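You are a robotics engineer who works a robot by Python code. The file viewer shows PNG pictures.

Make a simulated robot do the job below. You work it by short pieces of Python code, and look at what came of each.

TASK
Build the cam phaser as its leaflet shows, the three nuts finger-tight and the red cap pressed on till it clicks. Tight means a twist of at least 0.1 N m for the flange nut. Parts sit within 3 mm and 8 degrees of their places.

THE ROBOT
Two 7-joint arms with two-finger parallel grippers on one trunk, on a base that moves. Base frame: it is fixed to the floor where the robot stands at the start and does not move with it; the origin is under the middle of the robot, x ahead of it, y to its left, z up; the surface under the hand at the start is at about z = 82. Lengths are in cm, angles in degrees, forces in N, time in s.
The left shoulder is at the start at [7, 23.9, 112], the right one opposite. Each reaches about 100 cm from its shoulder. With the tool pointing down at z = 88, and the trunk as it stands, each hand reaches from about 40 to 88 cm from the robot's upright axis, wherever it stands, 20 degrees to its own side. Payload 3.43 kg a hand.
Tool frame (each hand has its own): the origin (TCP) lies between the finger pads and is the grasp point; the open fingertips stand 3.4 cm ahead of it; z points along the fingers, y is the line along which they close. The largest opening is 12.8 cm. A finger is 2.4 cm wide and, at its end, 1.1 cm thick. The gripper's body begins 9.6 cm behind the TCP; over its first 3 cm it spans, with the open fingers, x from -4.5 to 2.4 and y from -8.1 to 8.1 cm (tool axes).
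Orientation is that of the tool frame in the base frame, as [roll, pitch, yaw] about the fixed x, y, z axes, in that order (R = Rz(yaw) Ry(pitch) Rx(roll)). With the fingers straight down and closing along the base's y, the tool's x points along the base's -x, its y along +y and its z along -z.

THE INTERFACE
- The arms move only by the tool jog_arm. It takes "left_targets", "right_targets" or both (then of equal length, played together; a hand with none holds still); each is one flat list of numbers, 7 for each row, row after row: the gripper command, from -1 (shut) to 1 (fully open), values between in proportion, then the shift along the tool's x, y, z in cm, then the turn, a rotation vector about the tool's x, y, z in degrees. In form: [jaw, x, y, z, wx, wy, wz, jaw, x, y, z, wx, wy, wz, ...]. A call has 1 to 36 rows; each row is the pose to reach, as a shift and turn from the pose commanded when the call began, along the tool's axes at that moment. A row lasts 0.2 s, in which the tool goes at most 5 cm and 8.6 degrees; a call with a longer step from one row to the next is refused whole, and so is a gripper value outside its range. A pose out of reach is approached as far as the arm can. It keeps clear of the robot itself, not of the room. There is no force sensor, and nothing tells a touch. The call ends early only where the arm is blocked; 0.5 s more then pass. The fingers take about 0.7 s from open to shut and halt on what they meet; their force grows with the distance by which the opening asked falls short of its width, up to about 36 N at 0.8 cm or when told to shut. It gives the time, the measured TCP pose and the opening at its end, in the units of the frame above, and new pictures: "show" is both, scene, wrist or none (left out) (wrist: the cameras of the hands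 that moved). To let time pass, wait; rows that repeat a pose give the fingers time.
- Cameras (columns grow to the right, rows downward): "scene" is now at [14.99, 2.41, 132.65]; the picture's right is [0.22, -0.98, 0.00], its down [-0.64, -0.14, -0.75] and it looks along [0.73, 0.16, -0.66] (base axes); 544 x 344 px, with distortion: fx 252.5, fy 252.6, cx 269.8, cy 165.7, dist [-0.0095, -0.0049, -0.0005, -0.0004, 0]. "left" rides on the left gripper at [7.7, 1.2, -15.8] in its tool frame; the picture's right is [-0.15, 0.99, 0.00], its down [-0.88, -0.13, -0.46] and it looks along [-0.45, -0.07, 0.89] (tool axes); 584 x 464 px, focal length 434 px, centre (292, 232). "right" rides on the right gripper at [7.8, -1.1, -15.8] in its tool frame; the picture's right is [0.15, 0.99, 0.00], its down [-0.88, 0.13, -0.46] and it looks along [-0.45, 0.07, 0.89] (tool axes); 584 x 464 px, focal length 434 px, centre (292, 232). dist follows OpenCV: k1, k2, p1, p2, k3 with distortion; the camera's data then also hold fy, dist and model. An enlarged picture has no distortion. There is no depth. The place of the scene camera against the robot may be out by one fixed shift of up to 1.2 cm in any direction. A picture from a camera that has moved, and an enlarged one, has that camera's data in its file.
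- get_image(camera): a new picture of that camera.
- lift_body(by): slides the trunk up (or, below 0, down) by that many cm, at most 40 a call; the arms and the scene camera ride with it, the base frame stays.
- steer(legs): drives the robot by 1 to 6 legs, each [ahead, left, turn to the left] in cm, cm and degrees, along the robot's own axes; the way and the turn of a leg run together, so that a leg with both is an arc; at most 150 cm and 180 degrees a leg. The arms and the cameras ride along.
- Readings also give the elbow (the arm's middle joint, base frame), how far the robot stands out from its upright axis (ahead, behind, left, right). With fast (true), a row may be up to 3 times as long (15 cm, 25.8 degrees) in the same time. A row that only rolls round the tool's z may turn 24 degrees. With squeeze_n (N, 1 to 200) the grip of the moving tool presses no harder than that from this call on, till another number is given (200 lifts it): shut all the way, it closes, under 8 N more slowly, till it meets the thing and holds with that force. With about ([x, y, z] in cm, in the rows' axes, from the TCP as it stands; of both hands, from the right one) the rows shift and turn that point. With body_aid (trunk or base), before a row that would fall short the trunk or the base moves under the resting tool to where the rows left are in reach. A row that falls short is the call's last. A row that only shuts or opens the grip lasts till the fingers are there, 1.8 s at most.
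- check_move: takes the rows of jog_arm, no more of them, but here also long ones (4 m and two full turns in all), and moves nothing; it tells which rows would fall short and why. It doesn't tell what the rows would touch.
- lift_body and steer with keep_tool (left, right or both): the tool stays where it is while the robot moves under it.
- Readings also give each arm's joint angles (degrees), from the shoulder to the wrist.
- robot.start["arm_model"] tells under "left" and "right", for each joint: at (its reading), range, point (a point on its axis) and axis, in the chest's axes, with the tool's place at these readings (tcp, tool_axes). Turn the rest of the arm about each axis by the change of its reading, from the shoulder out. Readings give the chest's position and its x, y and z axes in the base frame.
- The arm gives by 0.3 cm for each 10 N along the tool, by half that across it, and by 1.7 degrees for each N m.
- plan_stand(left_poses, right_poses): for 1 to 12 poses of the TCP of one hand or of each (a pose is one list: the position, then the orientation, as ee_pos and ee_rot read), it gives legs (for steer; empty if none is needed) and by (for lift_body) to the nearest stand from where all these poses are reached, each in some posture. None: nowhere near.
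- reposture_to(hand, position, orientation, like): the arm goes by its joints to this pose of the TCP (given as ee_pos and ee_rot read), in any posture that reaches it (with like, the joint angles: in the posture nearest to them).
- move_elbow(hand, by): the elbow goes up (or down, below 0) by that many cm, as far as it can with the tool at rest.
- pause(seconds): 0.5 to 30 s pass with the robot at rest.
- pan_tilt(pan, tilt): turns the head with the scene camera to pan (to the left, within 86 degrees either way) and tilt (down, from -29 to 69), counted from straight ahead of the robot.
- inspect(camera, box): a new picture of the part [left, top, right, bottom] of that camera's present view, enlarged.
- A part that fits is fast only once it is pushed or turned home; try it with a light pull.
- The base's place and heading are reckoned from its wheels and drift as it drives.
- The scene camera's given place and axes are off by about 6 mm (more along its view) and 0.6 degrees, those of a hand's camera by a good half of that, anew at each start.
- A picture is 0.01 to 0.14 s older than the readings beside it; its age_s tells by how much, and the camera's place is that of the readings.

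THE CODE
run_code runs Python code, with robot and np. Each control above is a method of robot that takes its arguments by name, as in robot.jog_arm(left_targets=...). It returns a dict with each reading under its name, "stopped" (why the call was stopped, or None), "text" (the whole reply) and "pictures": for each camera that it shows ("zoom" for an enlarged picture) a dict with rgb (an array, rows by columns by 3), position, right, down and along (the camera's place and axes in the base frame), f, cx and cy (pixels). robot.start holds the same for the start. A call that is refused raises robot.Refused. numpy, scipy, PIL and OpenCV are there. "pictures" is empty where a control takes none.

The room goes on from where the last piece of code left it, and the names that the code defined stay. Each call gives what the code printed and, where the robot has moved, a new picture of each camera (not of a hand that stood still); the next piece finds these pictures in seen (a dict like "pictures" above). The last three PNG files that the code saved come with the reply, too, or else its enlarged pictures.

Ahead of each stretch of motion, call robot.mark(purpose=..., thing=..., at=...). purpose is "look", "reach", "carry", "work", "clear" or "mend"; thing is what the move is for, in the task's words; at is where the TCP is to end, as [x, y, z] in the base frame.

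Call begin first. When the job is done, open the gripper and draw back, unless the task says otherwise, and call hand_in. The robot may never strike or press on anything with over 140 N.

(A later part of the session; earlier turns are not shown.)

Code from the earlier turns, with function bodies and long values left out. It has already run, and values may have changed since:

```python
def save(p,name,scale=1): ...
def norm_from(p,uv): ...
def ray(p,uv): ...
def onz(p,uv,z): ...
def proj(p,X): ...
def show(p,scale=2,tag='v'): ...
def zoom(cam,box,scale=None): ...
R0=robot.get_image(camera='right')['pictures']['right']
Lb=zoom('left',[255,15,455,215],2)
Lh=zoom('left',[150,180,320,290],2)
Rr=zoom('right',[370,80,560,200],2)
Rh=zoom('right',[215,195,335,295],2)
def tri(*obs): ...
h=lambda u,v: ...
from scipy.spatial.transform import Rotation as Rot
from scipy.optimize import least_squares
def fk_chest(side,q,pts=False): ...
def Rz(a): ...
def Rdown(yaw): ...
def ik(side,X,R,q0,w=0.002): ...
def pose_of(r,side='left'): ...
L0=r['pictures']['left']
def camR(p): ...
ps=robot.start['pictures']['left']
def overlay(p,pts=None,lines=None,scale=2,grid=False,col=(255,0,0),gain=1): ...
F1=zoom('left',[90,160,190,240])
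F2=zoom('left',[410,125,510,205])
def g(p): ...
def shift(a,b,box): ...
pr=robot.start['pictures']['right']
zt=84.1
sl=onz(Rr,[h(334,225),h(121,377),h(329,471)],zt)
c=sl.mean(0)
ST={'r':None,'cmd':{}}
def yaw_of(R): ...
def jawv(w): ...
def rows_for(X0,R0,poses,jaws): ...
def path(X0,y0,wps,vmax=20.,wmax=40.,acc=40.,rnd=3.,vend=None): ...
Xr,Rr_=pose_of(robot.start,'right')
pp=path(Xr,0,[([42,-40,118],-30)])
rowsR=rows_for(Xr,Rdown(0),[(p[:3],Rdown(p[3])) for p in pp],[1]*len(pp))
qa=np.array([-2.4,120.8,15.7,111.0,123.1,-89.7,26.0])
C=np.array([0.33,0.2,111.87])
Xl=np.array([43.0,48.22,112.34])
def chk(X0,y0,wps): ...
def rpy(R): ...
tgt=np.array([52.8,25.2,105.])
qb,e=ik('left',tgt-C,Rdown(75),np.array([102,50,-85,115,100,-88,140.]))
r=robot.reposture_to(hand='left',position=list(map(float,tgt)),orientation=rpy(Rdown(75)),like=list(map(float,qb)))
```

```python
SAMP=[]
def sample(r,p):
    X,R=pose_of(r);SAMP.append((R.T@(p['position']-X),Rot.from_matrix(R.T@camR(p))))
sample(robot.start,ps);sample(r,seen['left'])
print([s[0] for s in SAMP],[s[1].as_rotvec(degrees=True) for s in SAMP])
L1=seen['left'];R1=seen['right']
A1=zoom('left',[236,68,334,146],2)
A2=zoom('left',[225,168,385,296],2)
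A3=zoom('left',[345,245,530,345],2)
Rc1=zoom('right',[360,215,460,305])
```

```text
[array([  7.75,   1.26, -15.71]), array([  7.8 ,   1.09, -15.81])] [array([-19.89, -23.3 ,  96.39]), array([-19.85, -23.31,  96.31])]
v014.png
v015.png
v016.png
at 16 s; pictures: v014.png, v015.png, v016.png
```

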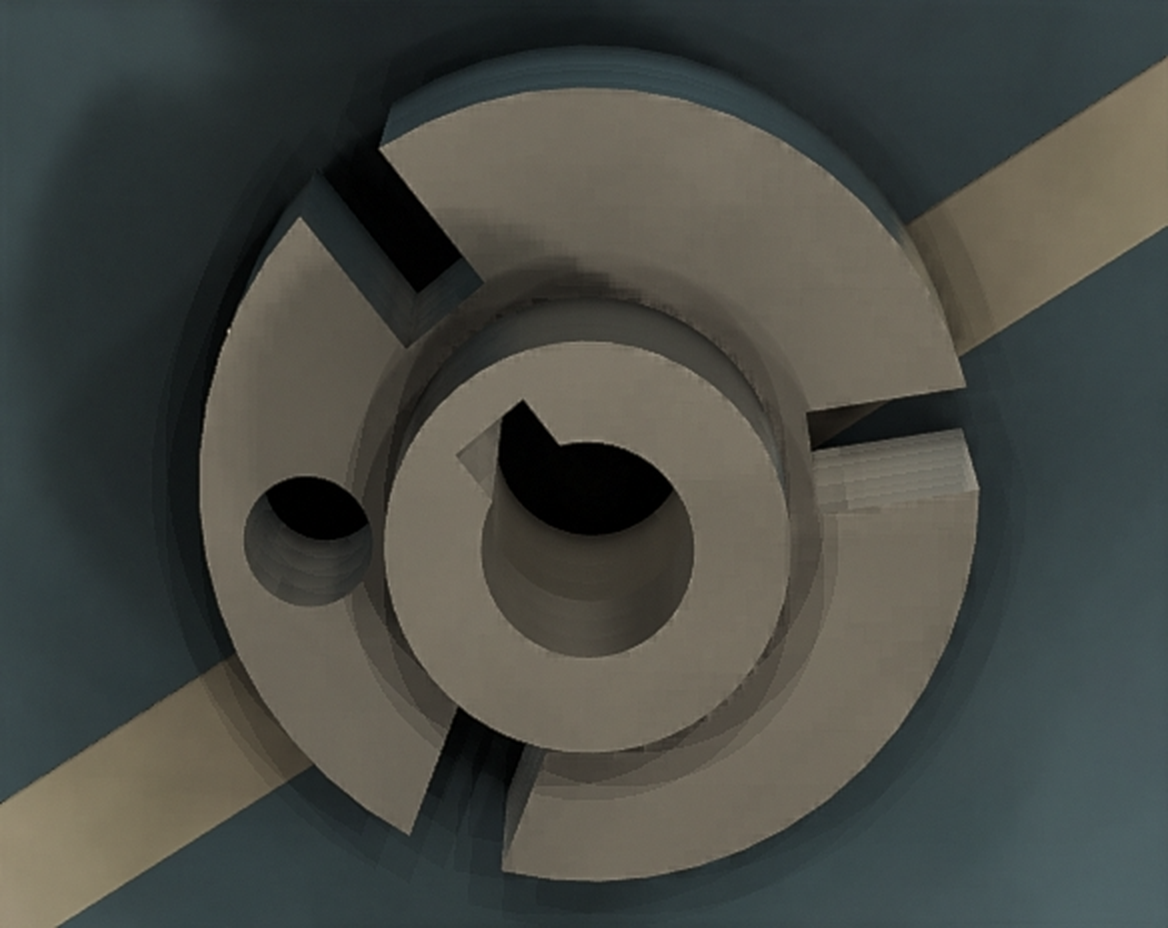

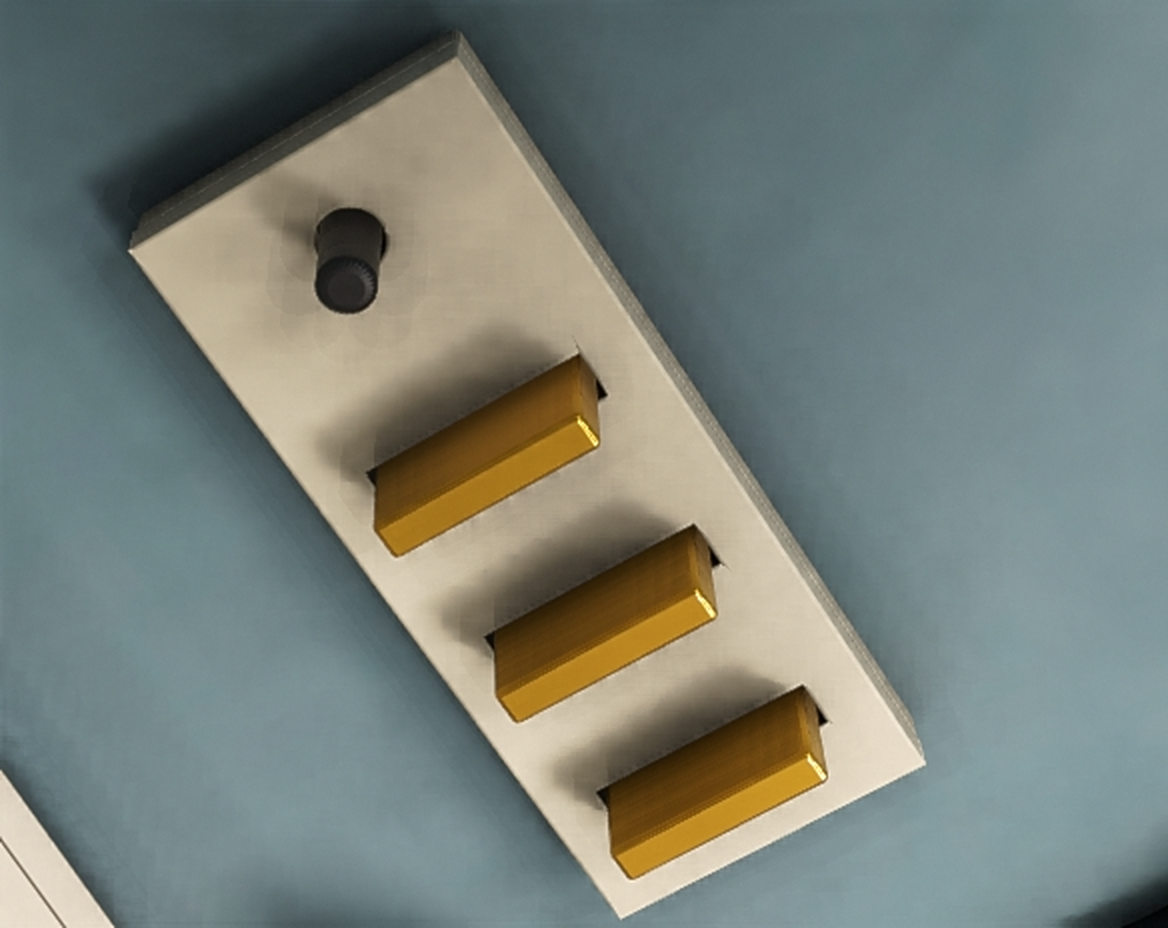

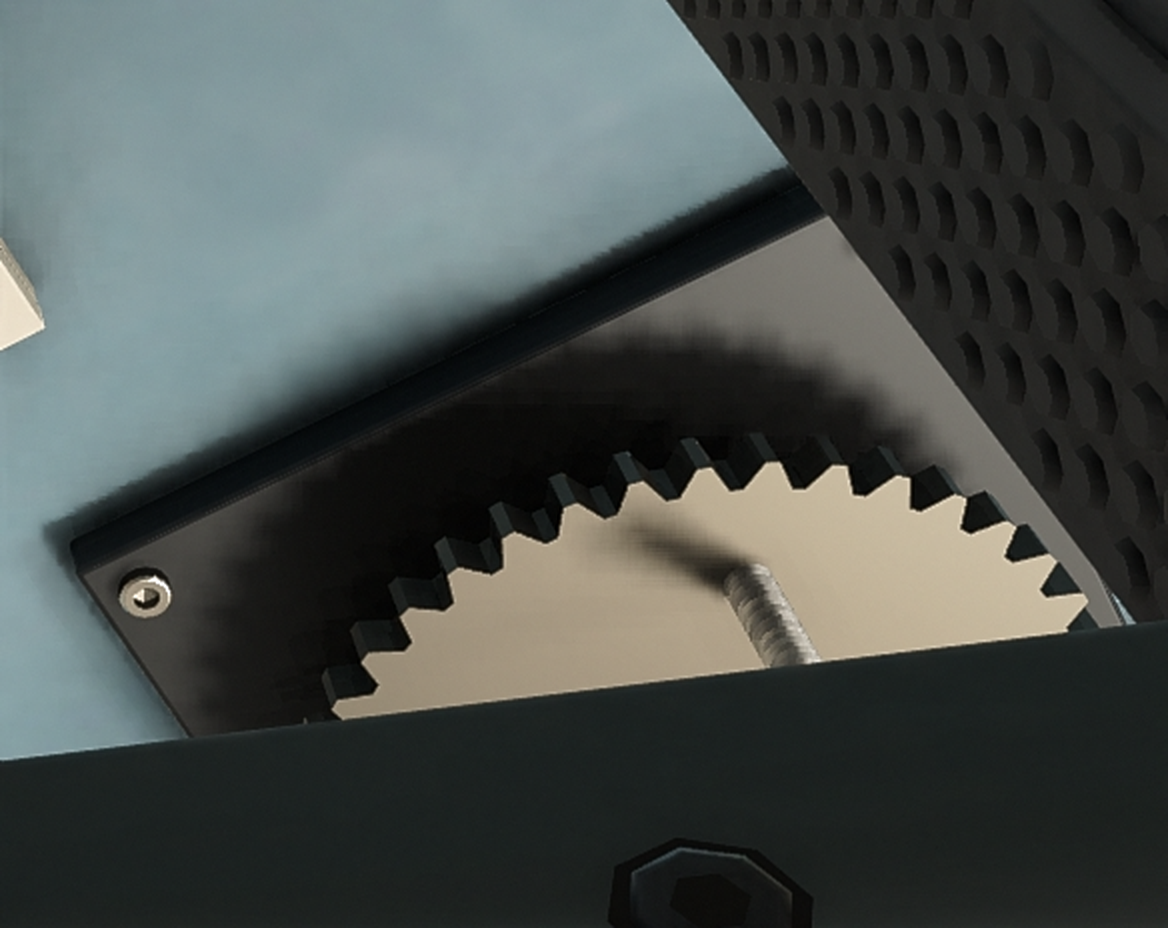

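```python
NOM={'left':(np.array([7.75,1.2,-15.78]),Rot.from_quat([s[1].as_quat() for s in SAMP]).mean().as_matrix())}
Xr,Rr_=pose_of(robot.start,'right');NOM['right']=(Rr_.T@(pr['position']-Xr),Rr_.T@camR(pr))
VIEWS={};OBS=[];FOBS=[]
def addview(name,side,p,r=None):
    VIEWS[name]=dict(side=side,pos=p['position'].copy(),R=Rot.from_matrix(camR(p)).as_matrix(),ee=(pose_of(r,side) if r else None))
def ob(view,p,sig=1.5,**pts):
    for k,uv in pts.items(): OBS.append((view,k,(np.array(uv)/2-[p['cx'],p['cy']])/p['f'],sig/2/p['f']))
def fob(p,w,sig=3,**pts): # finger pad corners: key like 'pm' = (+x,-y)
    for k,uv in pts.items(): FOBS.append((1 if k[0]=='p' else -1,1 if k[1]=='p' else -1,w,(np.array(uv)/2-[p['cx'],p['cy']])/p['f'],sig/2/p['f']))
addview('L0','left',L0,{'left_ee_pos':[43.01,48.22,112.33],'left_ee_rot':[-179.9,-0.1,-179.9]})
addview('R0','right',R0,{'right_ee_pos':[51.29,10.09,119.82],'right_ee_rot':[-179.9,-0.1,180.0]})
addview('L1','left',L1,ST['r'])
ob('L0',Lh,H2=(157,667),H3=(828,485),H4=(733,224),pin=(149,570))
ob('L0',F1,2.5,B1=(30,457),B2=(108,466),B3=(42,563),B4=(116,570))
ob('L0',Lb,scFR=(367,836));ob('L1',A3,scFR=(145,595))
ob('R0',Rr,2,H1=(489,502),H2=(451,740),H3=(1044,738),H4=(1108,502),pin=(564,644),B1=(320,216),B2=(349,234),B3=(290,274),B4=(318,291),A1=(119,361),A2=(124,395),A3=(178,354),A4=(182,387),C1=(313,483),C2=(346,459),K1=(229,374),K2=(229,402))
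ob('L1',A2,H1=(458,56),H2=(131,251),H3=(621,918),H4=(925,763),pin=(347,287))
ob('L1',A1,B1=(966,387),B2=(979,490),B3=(808,413),B4=(822,515),A1=(379,148),A2=(300,217),A3=(483,281),A4=(406,346),C1=(411,834),C2=(502,871),K1=(523,399),K2=(456,455))
fob(F1,12.79,pm=(704,337),mm=(866,850));fob(F2,12.79,pp=(244,258),mp=(246,815))
CAL={};PTS={};VP={}
def rv(v): return Rot.from_rotvec(np.radians(v)).as_matrix()
def dv(R): return Rot.from_matrix(R).as_rotvec(degrees=True)
LEVEL=[['H1','H2','H3','H4'],['A1','A2','A3','A4','B1','B2','B3','B4','C1','C2'],['K1','K2']]
def ba(verbose=True):
    vs=list(VIEWS);names=sorted({o[1] for o in OBS if len({a[0] for a in OBS if a[1]==o[1]})>1})
    obs=[o for o in OBS if o[1] in names]
    P0=[]
    for n in names:
        A=np.zeros((3,3));b=np.zeros(3)
        for v,k,xy,s in obs:
            if k==n:
                d=VIEWS[v]['R']@np.r_[xy,1];d/=np.linalg.norm(d);M=np.eye(3)-np.outer(d,d);A+=M;b+=M@VIEWS[v]['pos']
        P0.append(PTS.get(n,np.linalg.solve(A,b)))
    def unpack(x):
        cal={s:(NOM[s][0]+x[6*i:6*i+3],rv(x[6*i+3:6*i+6])@NOM[s][1]) for i,s in enumerate(('left','right'))}
        tp={}
        for i,v in enumerate(vs):
            V=VIEWS[v];t,Rn_=NOM[V['side']];e=x[15+6*i:21+6*i]
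            R=rv(e[3:])@V['R']@Rn_.T;tp[v]=(V['pos']+e[:3]-R@t,R)
        return cal,tp,dict(zip(names,x[15+6*len(vs):].reshape(-1,3)))
    def f(x):
        cal,tp,P=unpack(x);res=[]
        for v,k,xy,s in obs:
            X,R=tp[v];t,Rc=cal[VIEWS[v]['side']];c=Rc.T@(R.T@(P[k]-X)-t);res+=list((c[:2]/c[2]-xy)/s)
        t,Rc=cal['left']
        for sx,sy,w,xy,s in FOBS:
            c=Rc.T@(np.array([sx*(1.2+x[12]),sy*(w/2+0.06+x[13]),3.4+x[14]])-t);res+=list((c[:2]/c[2]-xy)/s)
        res+=list(x[:12]/np.tile([.25,.25,.25,.3,.3,.3],2))+list(x[12:15]/[.03,.05,.04])
        for i,v in enumerate(vs):
            res+=list(x[15+6*i:21+6*i]/[.05,.05,.05,.04,.04,.04])
            if VIEWS[v]['ee']:
                X,R=VIEWS[v]['ee'];res+=list((tp[v][0]-X)/.06)+list(dv(tp[v][1]@R.T)/.08)
        for L in LEVEL:
            z=np.array([P[k][2] for k in L if k in P])
            if len(z)>1: res+=list((z-z.mean())/.015)
        return np.array(res)
    s=least_squares(f,np.r_[np.zeros(15+6*len(vs)),np.ravel(P0)],loss='soft_l1',f_scale=2.)
    cal,tp,P=unpack(s.x);CAL.update(cal);VP.update(tp);PTS.update(P)
    if verbose:
        sd=np.sqrt(np.diag(np.linalg.inv(s.jac.T@s.jac)))
        print('cal',s.x[:6],'sd',sd[:6],'finger',s.x[12:15],'cost',round(2*s.cost),len(s.fun)-len(s.x))
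        rr=s.fun[:2*len(obs)].reshape(-1,2)
        print('big',[(o[0],o[1],e.round(1).tolist()) for o,e in zip(obs,rr) if np.abs(e).max()>2.5],'finger res',s.fun[2*len(obs):2*len(obs)+2*len(FOBS)].round(1))
        for i,v in enumerate(vs): print(v,s.x[15+6*i:21+6*i])
    return s
s=ba()
for k,v in PTS.items(): print(k,v)
```

```text
cal [-0.24 -0.05  0.14 -0.3   0.    0.37] sd [0.08 0.05 0.12 0.12 0.18 0.06] finger [-0.03  0.05 -0.  ] cost 44 76
big [] finger res [-0.6 -0.1  0.7 -0.6 -0.6  0.1  0.6  0.5]
L0 [ 0.01 -0.06  0.04 -0.03  0.01  0.  ]
R0 [-0.    0.   -0.   -0.   -0.01 -0.  ]
L1 [-0.04  0.03 -0.02  0.    0.01 -0.  ]
A1 [53.35 22.18 84.12]
A2 [54.02 22.37 84.12]
A3 [53.07 23.24 84.12]
A4 [53.72 23.43 84.12]
B1 [50.31 25.22 84.12]
B2 [50.49 25.9  84.11]
B3 [51.37 24.95 84.12]
B4 [51.56 25.62 84.12]
C1 [55.12 26.5  84.12]
C2 [54.64 27.01 84.12]
H1 [55.3  30.5  83.11]
H2 [60.26 31.23 83.11]
H3 [58.48 43.49 83.11]
H4 [53.53 42.78 83.11]
K1 [52.97 23.78 85.92]
K2 [53.52 23.93 85.92]
pin [57.57 32.23 84.63]
scFR [53.82 48.56 83.13]
at 16 s; pictures: none, as the robot has not moved
```

```python
from scipy.ndimage import map_coordinates,gaussian_filter
def withcam(p,X,R,side='left'):
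    t,Rc=CAL[side];q=dict(p);M=R@Rc
    q['position']=X+R@t;q['right'],q['down'],q['along']=M[:,0],M[:,1],M[:,2];return q
def toolpose(p,r=None,side='left'):
    t,Rn_=NOM[side];R=Rot.from_matrix(camR(p)@Rn_.T).as_matrix();X=p['position']-R@t
    if r is not None:
        X2,R2=pose_of(r,side);X=X+0.45*(X2-X);R=rv(0.25*dv(R2@R.T))@R
    return X,R
def fixv(p,v): return withcam(p,*VP[v],side=VIEWS[v]['side'])
def circ(c,r,a0=0,a1=360,n=90):
    a=np.radians(np.linspace(a0,a1,n));return np.array(c)+r*np.stack([np.cos(a),np.sin(a),0*a],1)
def edges(p,P,rng=6,sig=1.0,thr=2.):
    """P: ordered 3D samples of a curve; returns index, edge pixel"""
    im=gaussian_filter(p['rgb'].astype(float),(sig,sig,0));uv=proj(p,P)
    t=np.gradient(uv,axis=0);n=np.stack([t[:,1],-t[:,0]],1);n/=np.linalg.norm(n,axis=1,keepdims=True)
    s=np.arange(-rng,rng+.01,.25);q=uv[:,None]+n[:,None]*s[None,:,None]
    prof=np.stack([map_coordinates(im[...,k],[q[...,1]-.5,q[...,0]-.5],order=1,mode='nearest') for k in range(3)],-1)
    gr=np.linalg.norm(prof[:,4:]-prof[:,:-4],axis=-1);gr=gaussian_filter(gr,(0,1.5));j=gr.argmax(1);m=gr.max(1)
    ok=(m>thr)&(j>0)&(j<gr.shape[1]-1)&(uv[:,0]>2)&(uv[:,1]>2)&(uv[:,0]<im.shape[1]-2)&(uv[:,1]<im.shape[0]-2)
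    return np.where(ok)[0],(uv+n*s[j+2][:,None])[ok],n[ok]
def fitc(p,c,r,arcs=((0,360),),rngs=(8,4,2.5),fixr=False,thr=2.):
    c=np.array(c,float)
    for rng in rngs:
        E=np.concatenate([edges(p,circ(c,r,a,b,max(8,int((b-a)/3))),rng,thr=thr)[1] for a,b in arcs])
        W=onz(p,E,c[2])[:,:2]
        s=least_squares(lambda x:np.r_[np.linalg.norm(W-x[:2],axis=1)-x[2],(x[2]-r)*(100 if fixr else 1e-3)],np.r_[c[:2],r],loss='cauchy',f_scale=.012)
        c[:2]=s.x[:2];r=s.x[2]
    return c,r,float(np.median(abs(s.fun))),len(W)
np.set_printoptions(precision=3)
a1=fixv(A1,'L1')
body=fitc(a1,onz(a1,h(589,484),84.12),2.7);print(body)
hub=fitc(a1,onz(a1,h(588,546),85.92),1.35);print(hub)
bore=fitc(a1,onz(a1,h(588,549),85.92),.7);print(bore)
ph=fitc(a1,onz(a1,h(308,541),84.12),.44);print(ph, ph[0]-body[0])
print('bottom',[fitc(a1,np.r_[body[0][:2],z],body[1],arcs=((200,270),),fixr=True,rngs=(5,3))[0] for z in(81.9,82.1,82.3)])
ang=lambda v:np.degrees(np.arctan2(v[1],v[0]))
for n in('A1','A2'),('B1','B2'),('C1','C2'): print(ang((PTS[n[0]]+PTS[n[1]])/2-body[0]),np.linalg.norm(PTS[n[0]]-PTS[n[1]]))
print('slot inner r',np.linalg.norm((PTS['A3']+PTS['A4'])/2-body[0]),'keyway',np.linalg.norm(((PTS['K1']+PTS['K2'])/2-hub[0])),np.linalg.norm(PTS['K1']-PTS['K2']))
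lb=fixv(Lb,'L0')
for z in (88.5,89,89.5,90):
    Sx=onz(lb,[h(394,514),h(791,394),h(663,772)],z);print(z,Sx.mean(0),np.linalg.norm(Sx-Sx.mean(0),axis=1),[ang(v) for v in Sx-Sx.mean(0)])
rh=fixv(Rh,'R0')
Hx=onz(rh,[h(417,297),h(881,524),h(443,751)],84.12);print('housing',Hx.mean(0),np.linalg.norm(Hx-Hx.mean(0),axis=1),[ang(v) for v in Hx-Hx.mean(0)])
print(onz(lb,[h(194,280),h(816,78),h(367,836),h(917,681)],83.13))
```

```text
(array([52.99 , 24.862, 84.12 ]), np.float64(2.7043987547834116), 0.002975735072874297, 107)
(array([52.981, 24.843, 85.92 ]), np.float64(1.3470046308417603), 0.0001284169481927666, 120)
(array([52.981, 24.845, 85.92 ]), np.float64(0.7052098922875876), 0.00042633378016754264, 106)
(array([54.907, 24.349, 84.12 ]), np.float64(0.4476164671764609), 0.0001343013911434543, 120) [ 1.917 -0.513  0.   ]
bottom [array([53.017, 24.864, 81.9  ]), array([53.009, 24.841, 82.1  ]), array([53.004, 24.818, 82.3  ])]
-74.97355215601293 0.7025897384114603
164.8597386252825 0.7048102826496694
45.10050316754324 0.7044950899486078
slot inner r 1.5795802713594655 keyway 1.0246105124564266 0.5686342001735599
88.5 [46.667 54.303 88.5  ] [4.524 4.53  4.517] [np.float64(-111.7964252262327), np.float64(128.054270635024), np.float64(8.055203334712862)]
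89 [46.525 54.242 89.   ] [4.466 4.473 4.459] [np.float64(-111.79642522623276), np.float64(128.05427063502407), np.float64(8.055203334712768)]
89.5 [46.383 54.18  89.5  ] [4.409 4.415 4.402] [np.float64(-111.79642522623286), np.float64(128.05427063502415), np.float64(8.055203334712765)]
90 [46.242 54.119 90.   ] [4.352 4.358 4.345] [np.float64(-111.79642522623278), np.float64(128.05427063502412), np.float64(8.055203334712735)]
housing [72.631 10.935 84.12 ] [4.413 4.41  4.417] [np.float64(-140.9759689716193), np.float64(99.0994992315889), np.float64(-20.897096517401774)]
[[40.751 46.654 83.13 ]
 [38.844 59.766 83.13 ]
 [53.815 48.561 83.13 ]
 [51.933 61.635 83.13 ]]
at 16 s; pictures: none, as the robot has not moved
```

```python
ST['w']=12.8
def mv(wps,w=None,wspan=(0,.7),vmax=20.,wmax=40.,acc=40.,rnd=3.,hold=0,squeeze=None,check=False,quiet=False,**kw):
    X0,y0=ST['cmd'];wps=[(np.array(a[0],float),)+tuple(a[1:]) for a in wps]
    pp=path(X0,y0,wps,vmax,wmax,acc,rnd)
    n=len(pp);w0=ST['w'];w1=w0 if w is None else w
    ws=[w0+(w1-w0)*np.clip(((i+1)/n-wspan[0])/(wspan[1]-wspan[0]),0,1) for i in range(n)]
    pp=list(pp)+[pp[-1]]*hold;ws+=[w1]*hold
    if check:
        return len(pp),robot.check_move(left_targets=rows_for(X0,Rdown(y0),[(p[:3],Rdown(p[3])) for p in pp[:36]],[jawv(a) for a in ws[:36]]))['text']
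    if squeeze: kw['squeeze_n']=squeeze
    while pp:
        k=len(pp) if len(pp)<=36 else (len(pp)+1)//2 if len(pp)<=72 else 36
        X0,y0=ST['cmd']
        r=robot.jog_arm(left_targets=rows_for(X0,Rdown(y0),[(p[:3],Rdown(p[3])) for p in pp[:k]],[jawv(a) for a in ws[:k]]),show='wrist' if k==len(pp) else 'none',**kw)
        ST['cmd']=[pp[k-1][:3].copy(),float(pp[k-1][3])];ST['w']=ws[k-1];ST['r']=r
        pp=pp[k:];ws=ws[k:]
        if r['stopped']: print('STOPPED',r['text']);break
    if not quiet: rep(r)
    return r
def rep(r):
    X,R=pose_of(r);p=r['pictures'].get('left')
    s=f"t={r['clock']} cmd {ST['cmd'][0]} {ST['cmd'][1]:.1f} | ee {X} tilt {R[:2,2]*57.3} yaw {yaw_of(R):.1f} w {r['left_gripper_width']} q {r['left_joint angles']} elbow {r['left_elbow']}"
    if p is not None:
        sample(r,p);ST['p']=p;ST['tp']=toolpose(p,r);s+=f" | tool {ST['tp'][0]}"
    print(s)
def grip(w,squeeze=None):
    kw={'squeeze_n':squeeze} if squeeze else {}
    r=robot.jog_arm(left_targets=[jawv(w),0,0,0,0,0,0],show='wrist',**kw);ST['w']=w;ST['r']=r;rep(r);return r
def zc(P,half=49,scale=None,cam='left'):
    """sharpest enlargement round the base-frame point P, with the corrected camera"""
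    p=withcam(ST['p'],*ST['tp']);u,v=proj(p,P)[0];hv=half*464/584
    u=np.clip(u,half,584-half);v=np.clip(v,hv,464-hv)
    z=zoom('left',[u-half,v-hv,u+half,v+hv],scale)
    return withcam(z,*ST['tp'])
robot.mark(purpose='reach',thing='rotor',at=[52.99,24.85,87.95])
r=mv([([53.05,24.8,93],75),([53.05,24.8,87.95],75,8)],w=4.4,wspan=(0,.6))
G1=zc([52.99,24.85,85],90,2)
```

```text
t=18.3 cmd [53.05 24.8  87.95] 75.0 | ee [53.11 24.88 89.06] tilt [1.456 0.032] yaw 75.3 w 4.33 q [98.7, 50.0, -100.2, 118.5, 91.8, -83.7, 143.2] elbow [36.79, 54.77, 115.95] | tool [53.069 24.886 89.054]
v017.png
at 18 s; pictures: scene, left, v017.png
```

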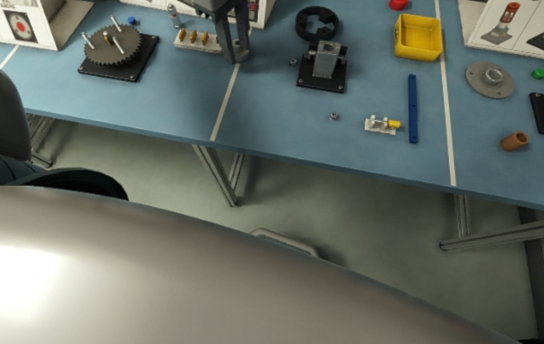

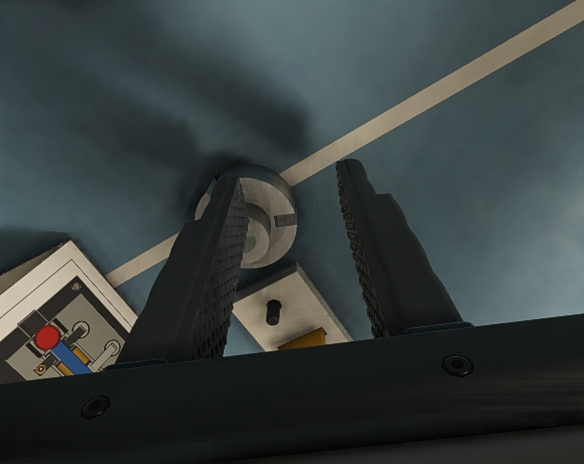

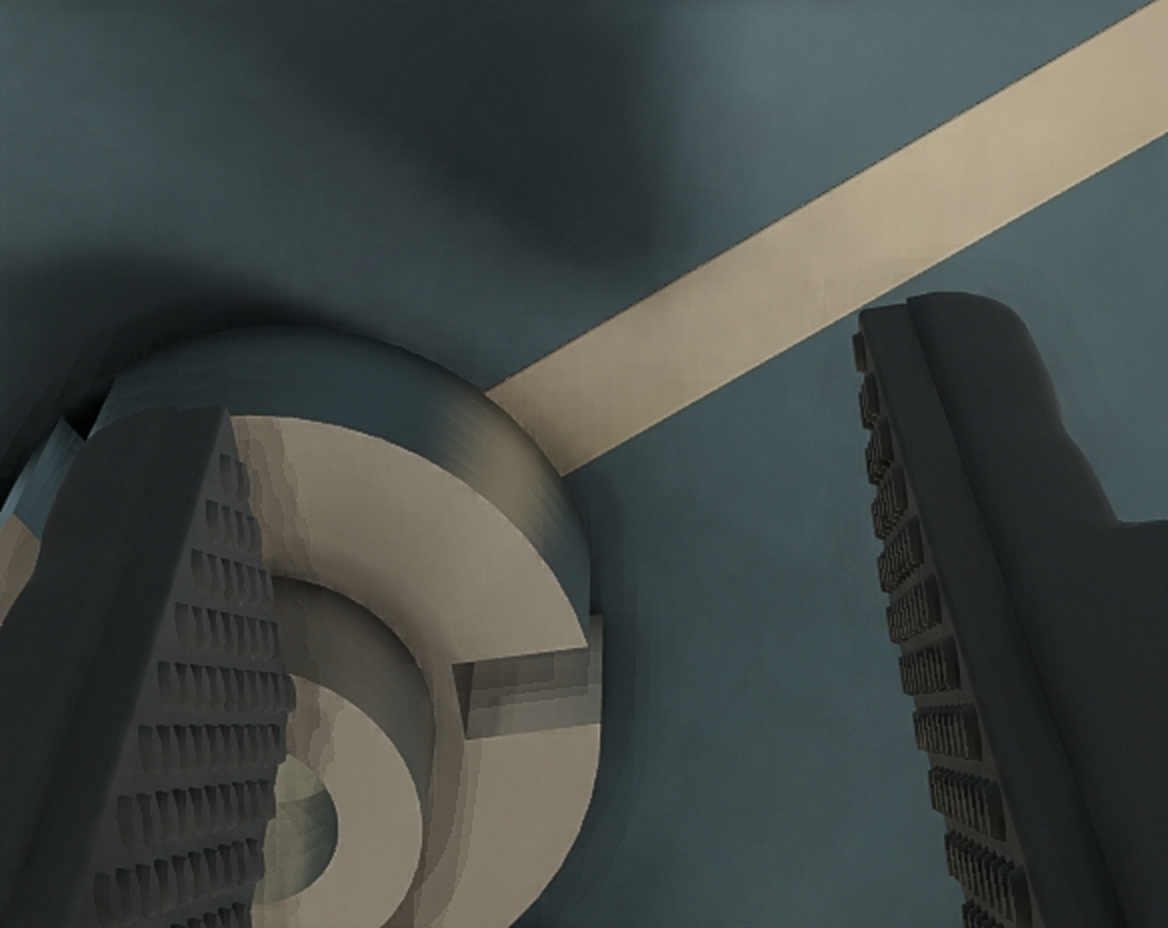

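```python
print(r['text'])
p=withcam(ST['p'],*ST['tp'])
c0=np.array([52.99,24.85,0])
overlay(p,np.array([PTS[k] for k in('H1','H2','pin','B1','B2','B3','B4')]),[circ(c0+[0,0,84.12],2.7),circ(c0+[0,0,85.92],1.35)],gain=1.4)
print('B now',onz(G1,[h(588,646),h(600,723),h(453,664),h(466,741)],84.12))
print(ST['p']['position'],ST['p']['age_s'],G1['position'],G1['cx'],G1['cy'],G1['f'])
Z=zoom('scene',[195,15,285,90],2)
```

```text
clock: 18.3
left_ee_pos: [53.11, 24.88, 89.06]
left_ee_rot: [-178.6, 0.4, -104.7]
left_gripper_width: 4.33
left_joint angles: [98.7, 50.0, -100.2, 118.5, 91.8, -83.7, 143.2]
left_elbow: [36.79, 54.77, 115.95]
right_ee_pos: [41.56, -40.2, 117.96]
right_ee_rot: [179.9, 0.1, 150.1]
right_gripper_width: 12.79
right_joint angles: [140.2, 66.7, -102.1, 112.9, -57.4, 113.0, -99.2]
right_elbow: [20.37, -62.08, 126.67]
left joints allow a turn about the tool's z of: [310.0, -30.0]
trunk travel left (down, up): [-60.0, 34.0]
robot x, y, heading: [-0.05, -0.09, 0.2]
stands out: [59.8, 29.9, 62.0, 69.9]
chest position: [0.1, -0.15, 111.96]
chest axes: [[1.0, 0.0003, -0.0009], [-0.0003, 1.0, 0.0011], [0.0009, -0.0011, 1.0]]
head pan, tilt: [20.0, 66.0]
B now [[53.732 26.608 84.12 ]
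 [53.916 27.281 84.12 ]
 [54.797 26.328 84.12 ]
 [54.99  27.004 84.12 ]]
[ 49.55  17.67 104.74] 0.016 [ 49.682  17.889 104.604] 285.2 384.2 1407.4
v019.png
at 18 s; pictures: v018.png, v019.png
```

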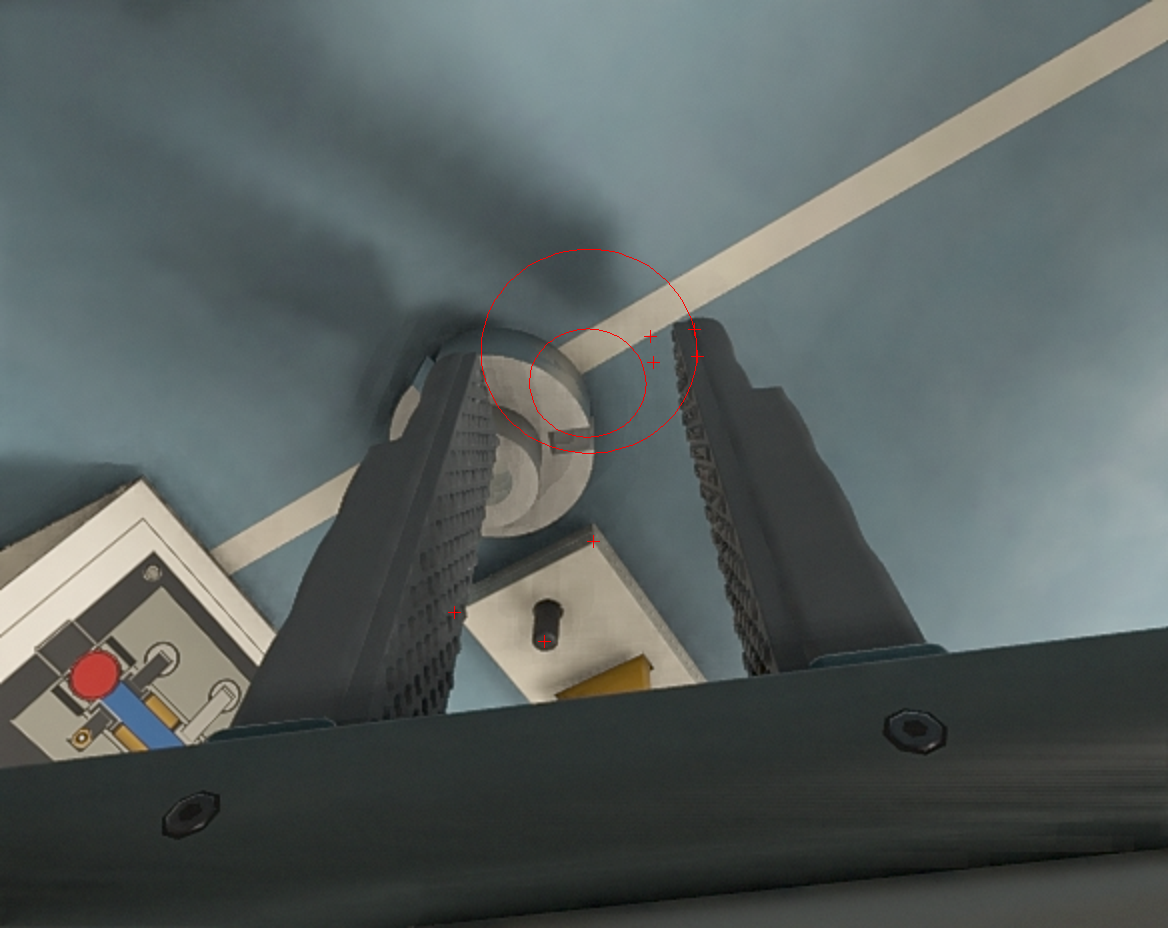

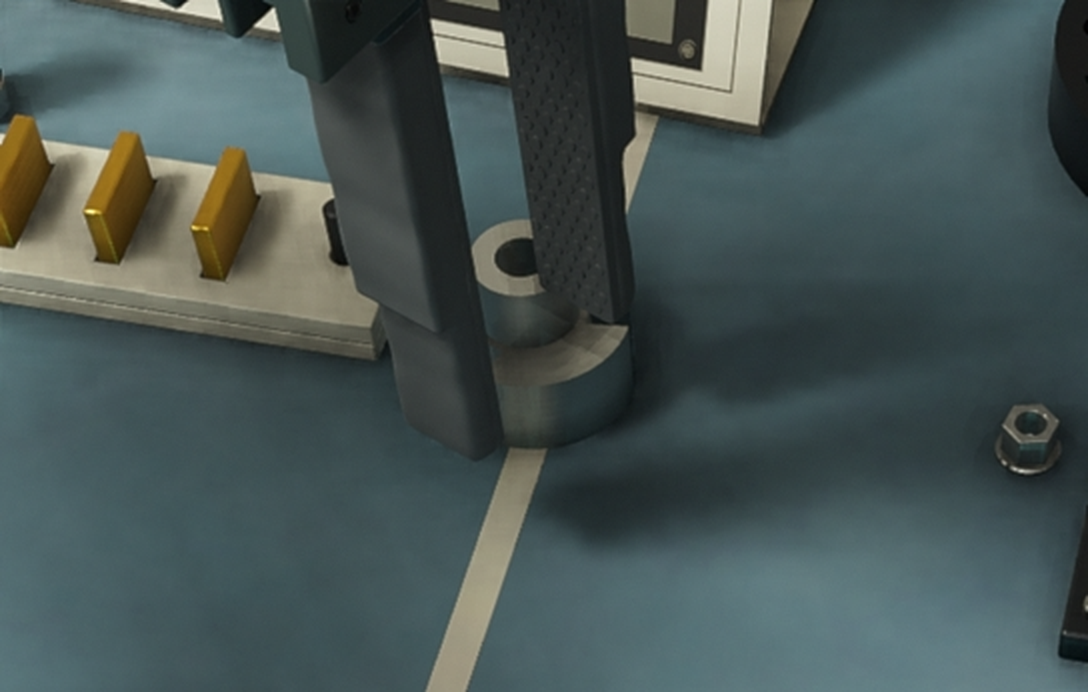

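```python
robot.mark(purpose='mend',thing='rotor',at=[56.4,26.25,90.3])
r=mv([([53.05,24.8,90.8],75,8),([56.42,26.22,90.8],75),([56.42,26.22,90.3],75)],rnd=.8,vmax=12)
G1=zc([56.4,26.25,85],75,2)
```

```text
t=19.8 cmd [56.42 26.22 90.3 ] 75.0 | ee [56.42 26.45 90.29] tilt [-0.077 -0.29 ] yaw 75.1 w 4.37 q [100.2, 49.2, -100.2, 111.1, 95.4, -85.1, 136.2] elbow [36.83, 54.42, 116.54] | tool [56.425 26.398 90.319]
v020.png
at 20 s; pictures: scene, left, v020.png
```

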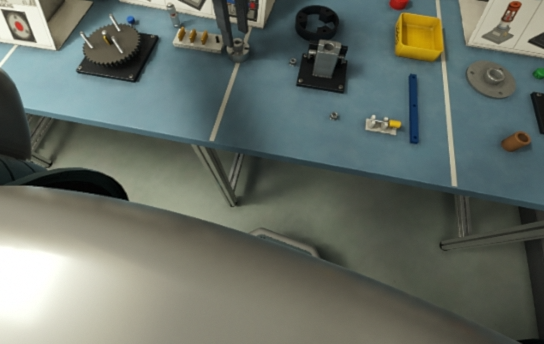

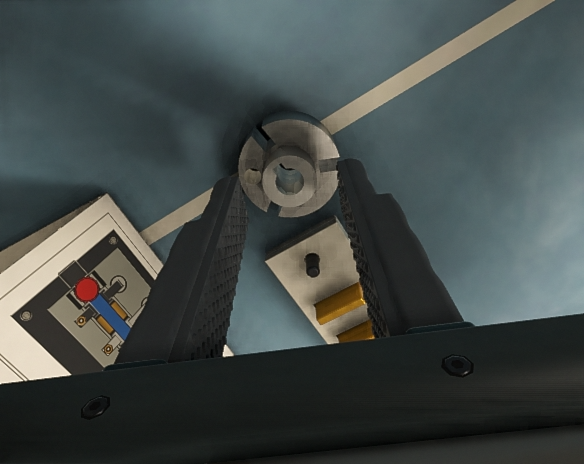

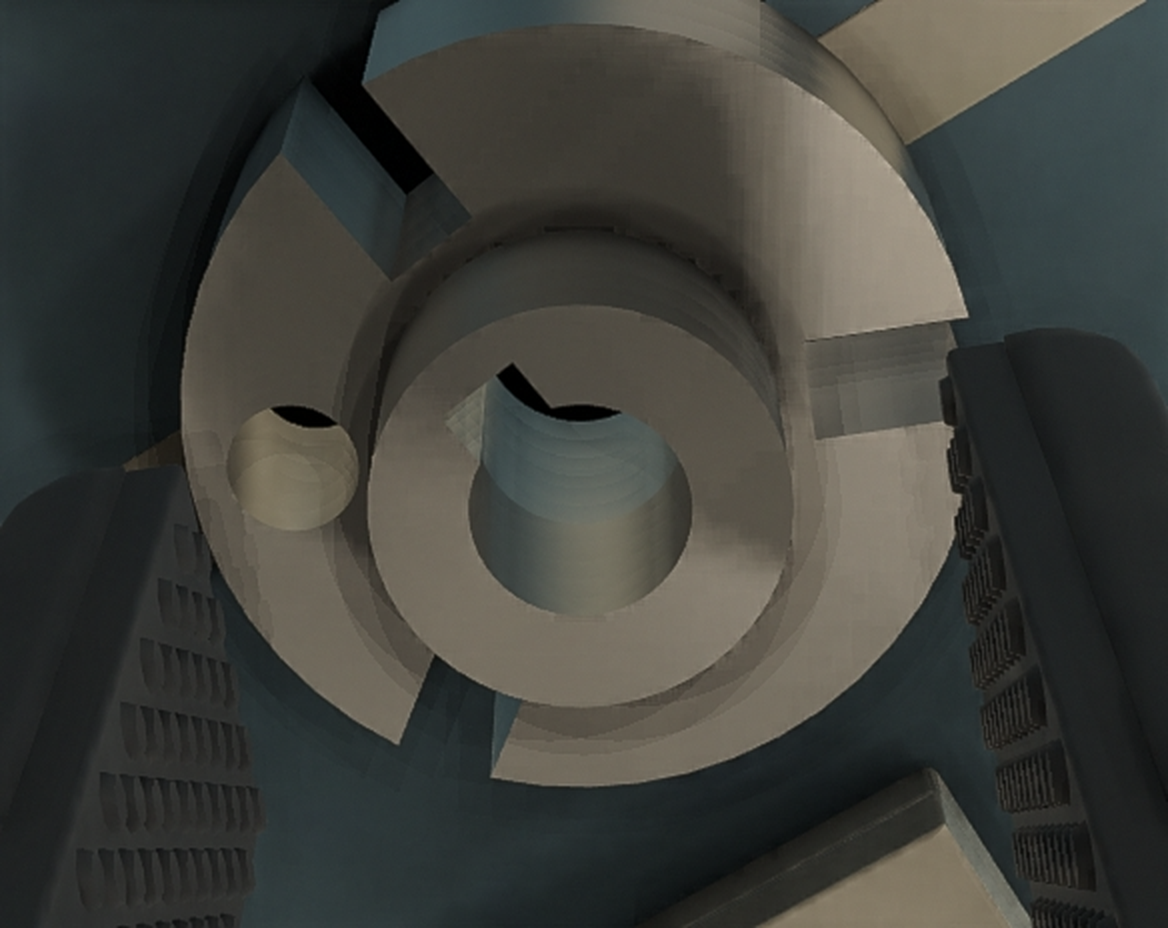

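```python
G2=zc([57.5,32.5,83.5],75,2)
addview('L2','left',ST['p'],ST['r'])
a=fitc(G1,onz(G1,h(580,506),85.92),1.35);b=fitc(G1,onz(G1,h(580,510),85.92),.705);c=fitc(G1,np.r_[a[0][:2],84.12],2.7,arcs=((0,130),(180,320)));print(a,b,c,sep='\n')
print(ang(onz(G1,h(363,84),84.12)/2+onz(G1,h(281,156),84.12)/2-c[0]))
```

```text
v021.png
(array([56.419, 26.233, 85.92 ]), np.float64(1.3389612554082966), 0.0004177790254735747, 116)
(array([56.419, 26.233, 85.92 ]), np.float64(0.7029116765191631), 0.0005937698182489903, 101)
(array([56.437, 26.272, 84.12 ]), np.float64(2.6967476377842368), 0.0029996906563591885, 82)
-74.7828413778877
at 20 s; pictures: v021.png
```

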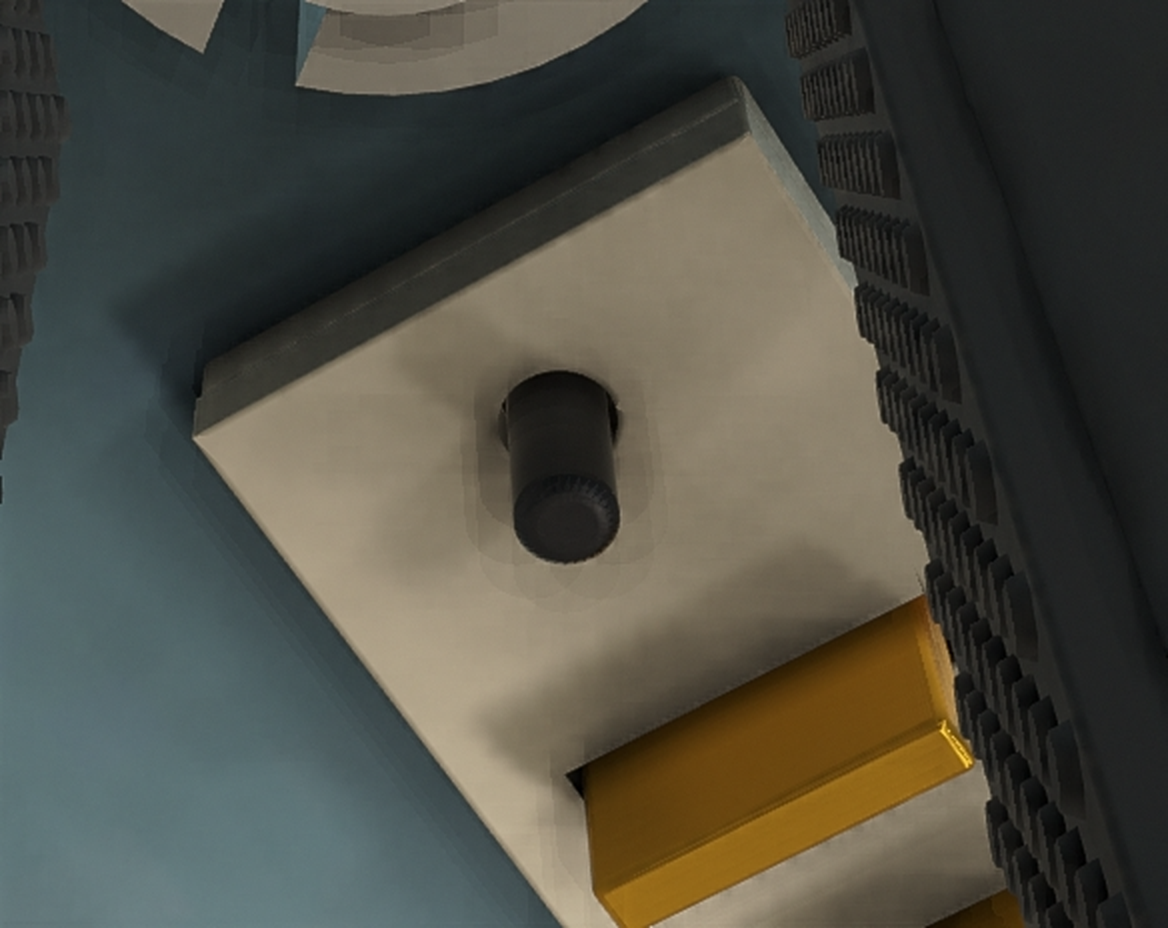

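```python
ob('L2',G2,H1=(750,133),H2=(193,436),pin=(566,522))
fob(G1,4.37,pm=(184,465),pp=(949,350))
s=ba()
for k in('H1','H2','pin','A1','K1'):print(k,PTS[k])
g1=fixv(G1,'L2')
a=fitc(g1,onz(g1,h(580,506),PTS['K1'][2]),1.35);print(a,VP['L2'][0])
X,R=VP['L2'];tip=X+R@[0,0,3.4]
d=a[0]-tip;print('offset',d)
tg=ST['cmd'][0]+[d[0],d[1],0];tg[2]=ST['cmd'][0][2]+(PTS['A1'][2]+0.4-tip[2]);print(tg)
robot.mark(purpose='reach',thing='rotor',at=list(map(float,tg)))
r=mv([(tg,75)],vmax=8,w=3.8)
G1=zc([56.4,26.25,85.5],75,2)
```

```text
cal [-0.239 -0.057  0.185 -0.312 -0.037  0.363] sd [0.048 0.042 0.069 0.103 0.121 0.059] finger [-0.029  0.033 -0.006] cost 56 92
big [] finger res [-0.3  0.1  0.9 -0.6 -0.4  0.3  0.7  0.5 -0.8 -0.4 -0.4 -0.1]
L0 [ 0.006 -0.053  0.04  -0.029  0.013  0.001]
R0 [-0.002  0.001 -0.002 -0.004 -0.009 -0.003]
L1 [-0.024  0.038 -0.023  0.003  0.008 -0.005]
L2 [-0.021  0.03  -0.021 -0.019 -0.029 -0.   ]
H1 [55.324 30.532 83.111]
H2 [60.271 31.24  83.109]
pin [57.596 32.246 84.618]
A1 [53.371 22.202 84.108]
K1 [52.993 23.802 85.917]
(array([56.412, 26.217, 85.917]), np.float64(1.3370070768348015), 0.00031763711954946316, 116) [56.416 26.38  90.321]
offset [ 0.011 -0.151 -1.004]
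[56.431 26.069 87.887]
t=20.8 cmd [56.431 26.069 87.887] 75.0 | ee [56.56 26.1  87.93] tilt [-0.051 -0.193] yaw 75.1 w 3.85 q [97.9, 48.9, -100.8, 111.1, 93.2, -83.4, 136.7] elbow [37.46, 54.23, 115.4] | tool [56.531 26.141 87.941]
v022.png
at 21 s; pictures: scene, left, v022.png
```

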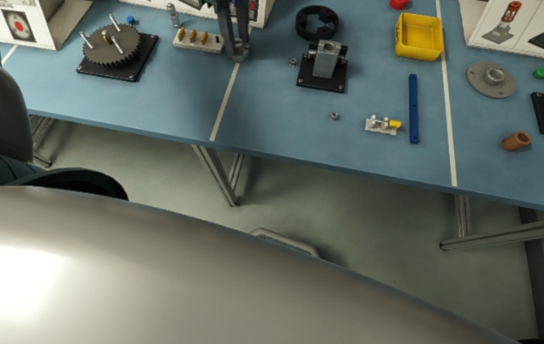

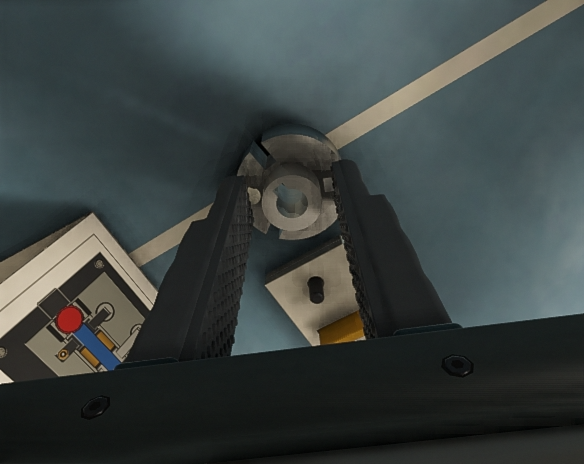

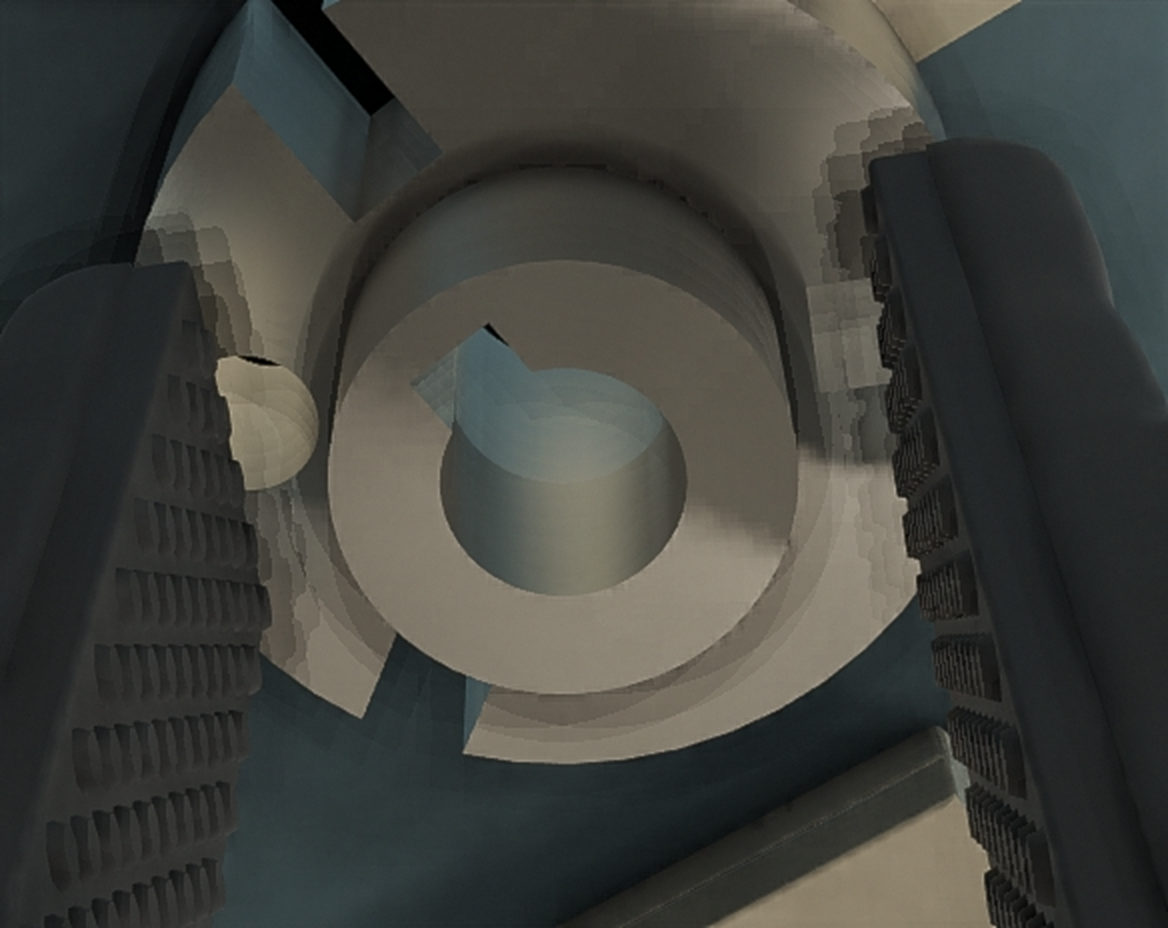

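```python
r=grip(0)
G3=zc([56.4,26.25,85.5],75,2)
X,R=ST['tp']
a=fitc(G3,onz(G3,h(575,478),85.92),1.34,arcs=((30,120),(200,310)));b=fitc(G3,a[0],.703);print(a,b)
print('in tool',R.T@(b[0]-X))
```

```text
t=21.3 cmd [56.431 26.069 87.887] 75.0 | ee [56.54 26.09 87.91] tilt [-0.051 -0.193] yaw 75.1 w 2.57 q [97.9, 48.9, -100.8, 111.1, 93.2, -83.4, 136.7] elbow [37.46, 54.23, 115.4] | tool [56.512 26.132 87.916]
v023.png
(array([56.493, 26.153, 85.92 ]), np.float64(1.333169143373364), 0.00019197535851245284, 64) (array([56.493, 26.153, 85.92 ]), np.float64(0.7007523867122825), 0.00022269781065187289, 104)
in tool [-0.021  0.014  1.996]
at 21 s; pictures: scene, left, v023.png
```

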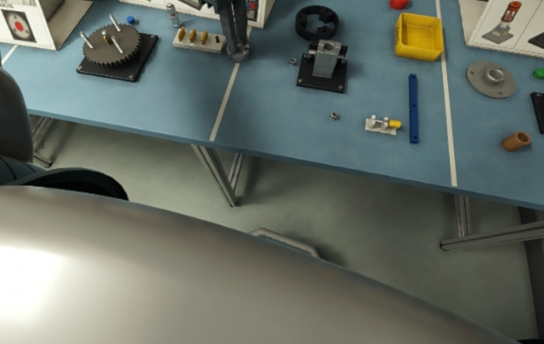

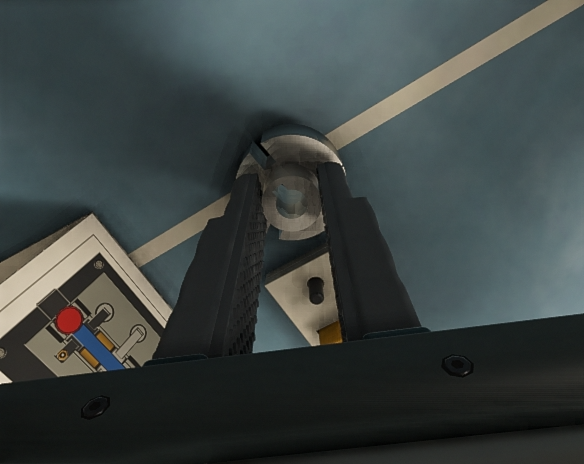

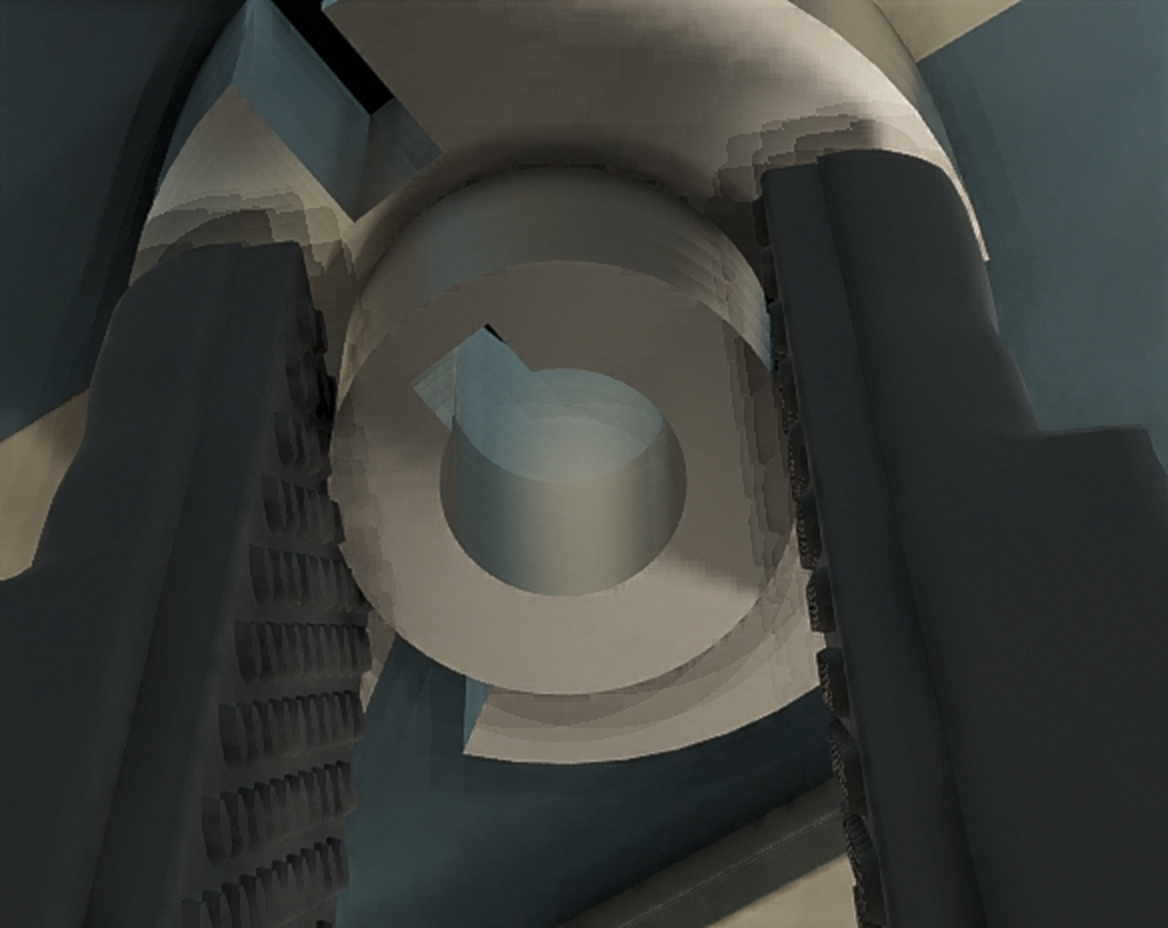

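```python
X=ST['cmd'][0]
wp=[([X[0],X[1],98.5],75),([46.4,54.15,98.5],-21.9),([46.4,54.15,96.3],-21.9)]
wp=[([X[0],X[1],93],75),([55,30,98.3],62),([46.4,54.15,98.3],-21.9),([46.4,54.15,96.3],-21.9)]
print(mv(wp,check=True))
robot.mark(purpose='carry',thing='rotor',at=[46.4,54.15,91.4])
r=mv(wp)
robot.mark(purpose='look',thing='rotor over the shaft',at=[46.4,54.15,96.3])
S4=robot.pan_tilt(pan=50,tilt=40)['pictures']['scene']
G4=zc([46.4,54.15,87],150,2)
Z=zoom('scene',[225,115,315,195],2)
```

```text
(17, 'every row is in reach')
t=25.9 cmd [46.4  54.15 96.3 ] -21.9 | ee [46.43 54.06 96.34] tilt [-0.056  0.13 ] yaw -21.7 w 2.58 q [103.3, 83.1, -92.0, 109.7, 95.2, -100.1, 5.3] elbow [15.18, 66.01, 114.13] | tool [46.456 54.118 96.374]
v024.png
v025.png
at 27 s; pictures: scene, left, v024.png, v025.png
```

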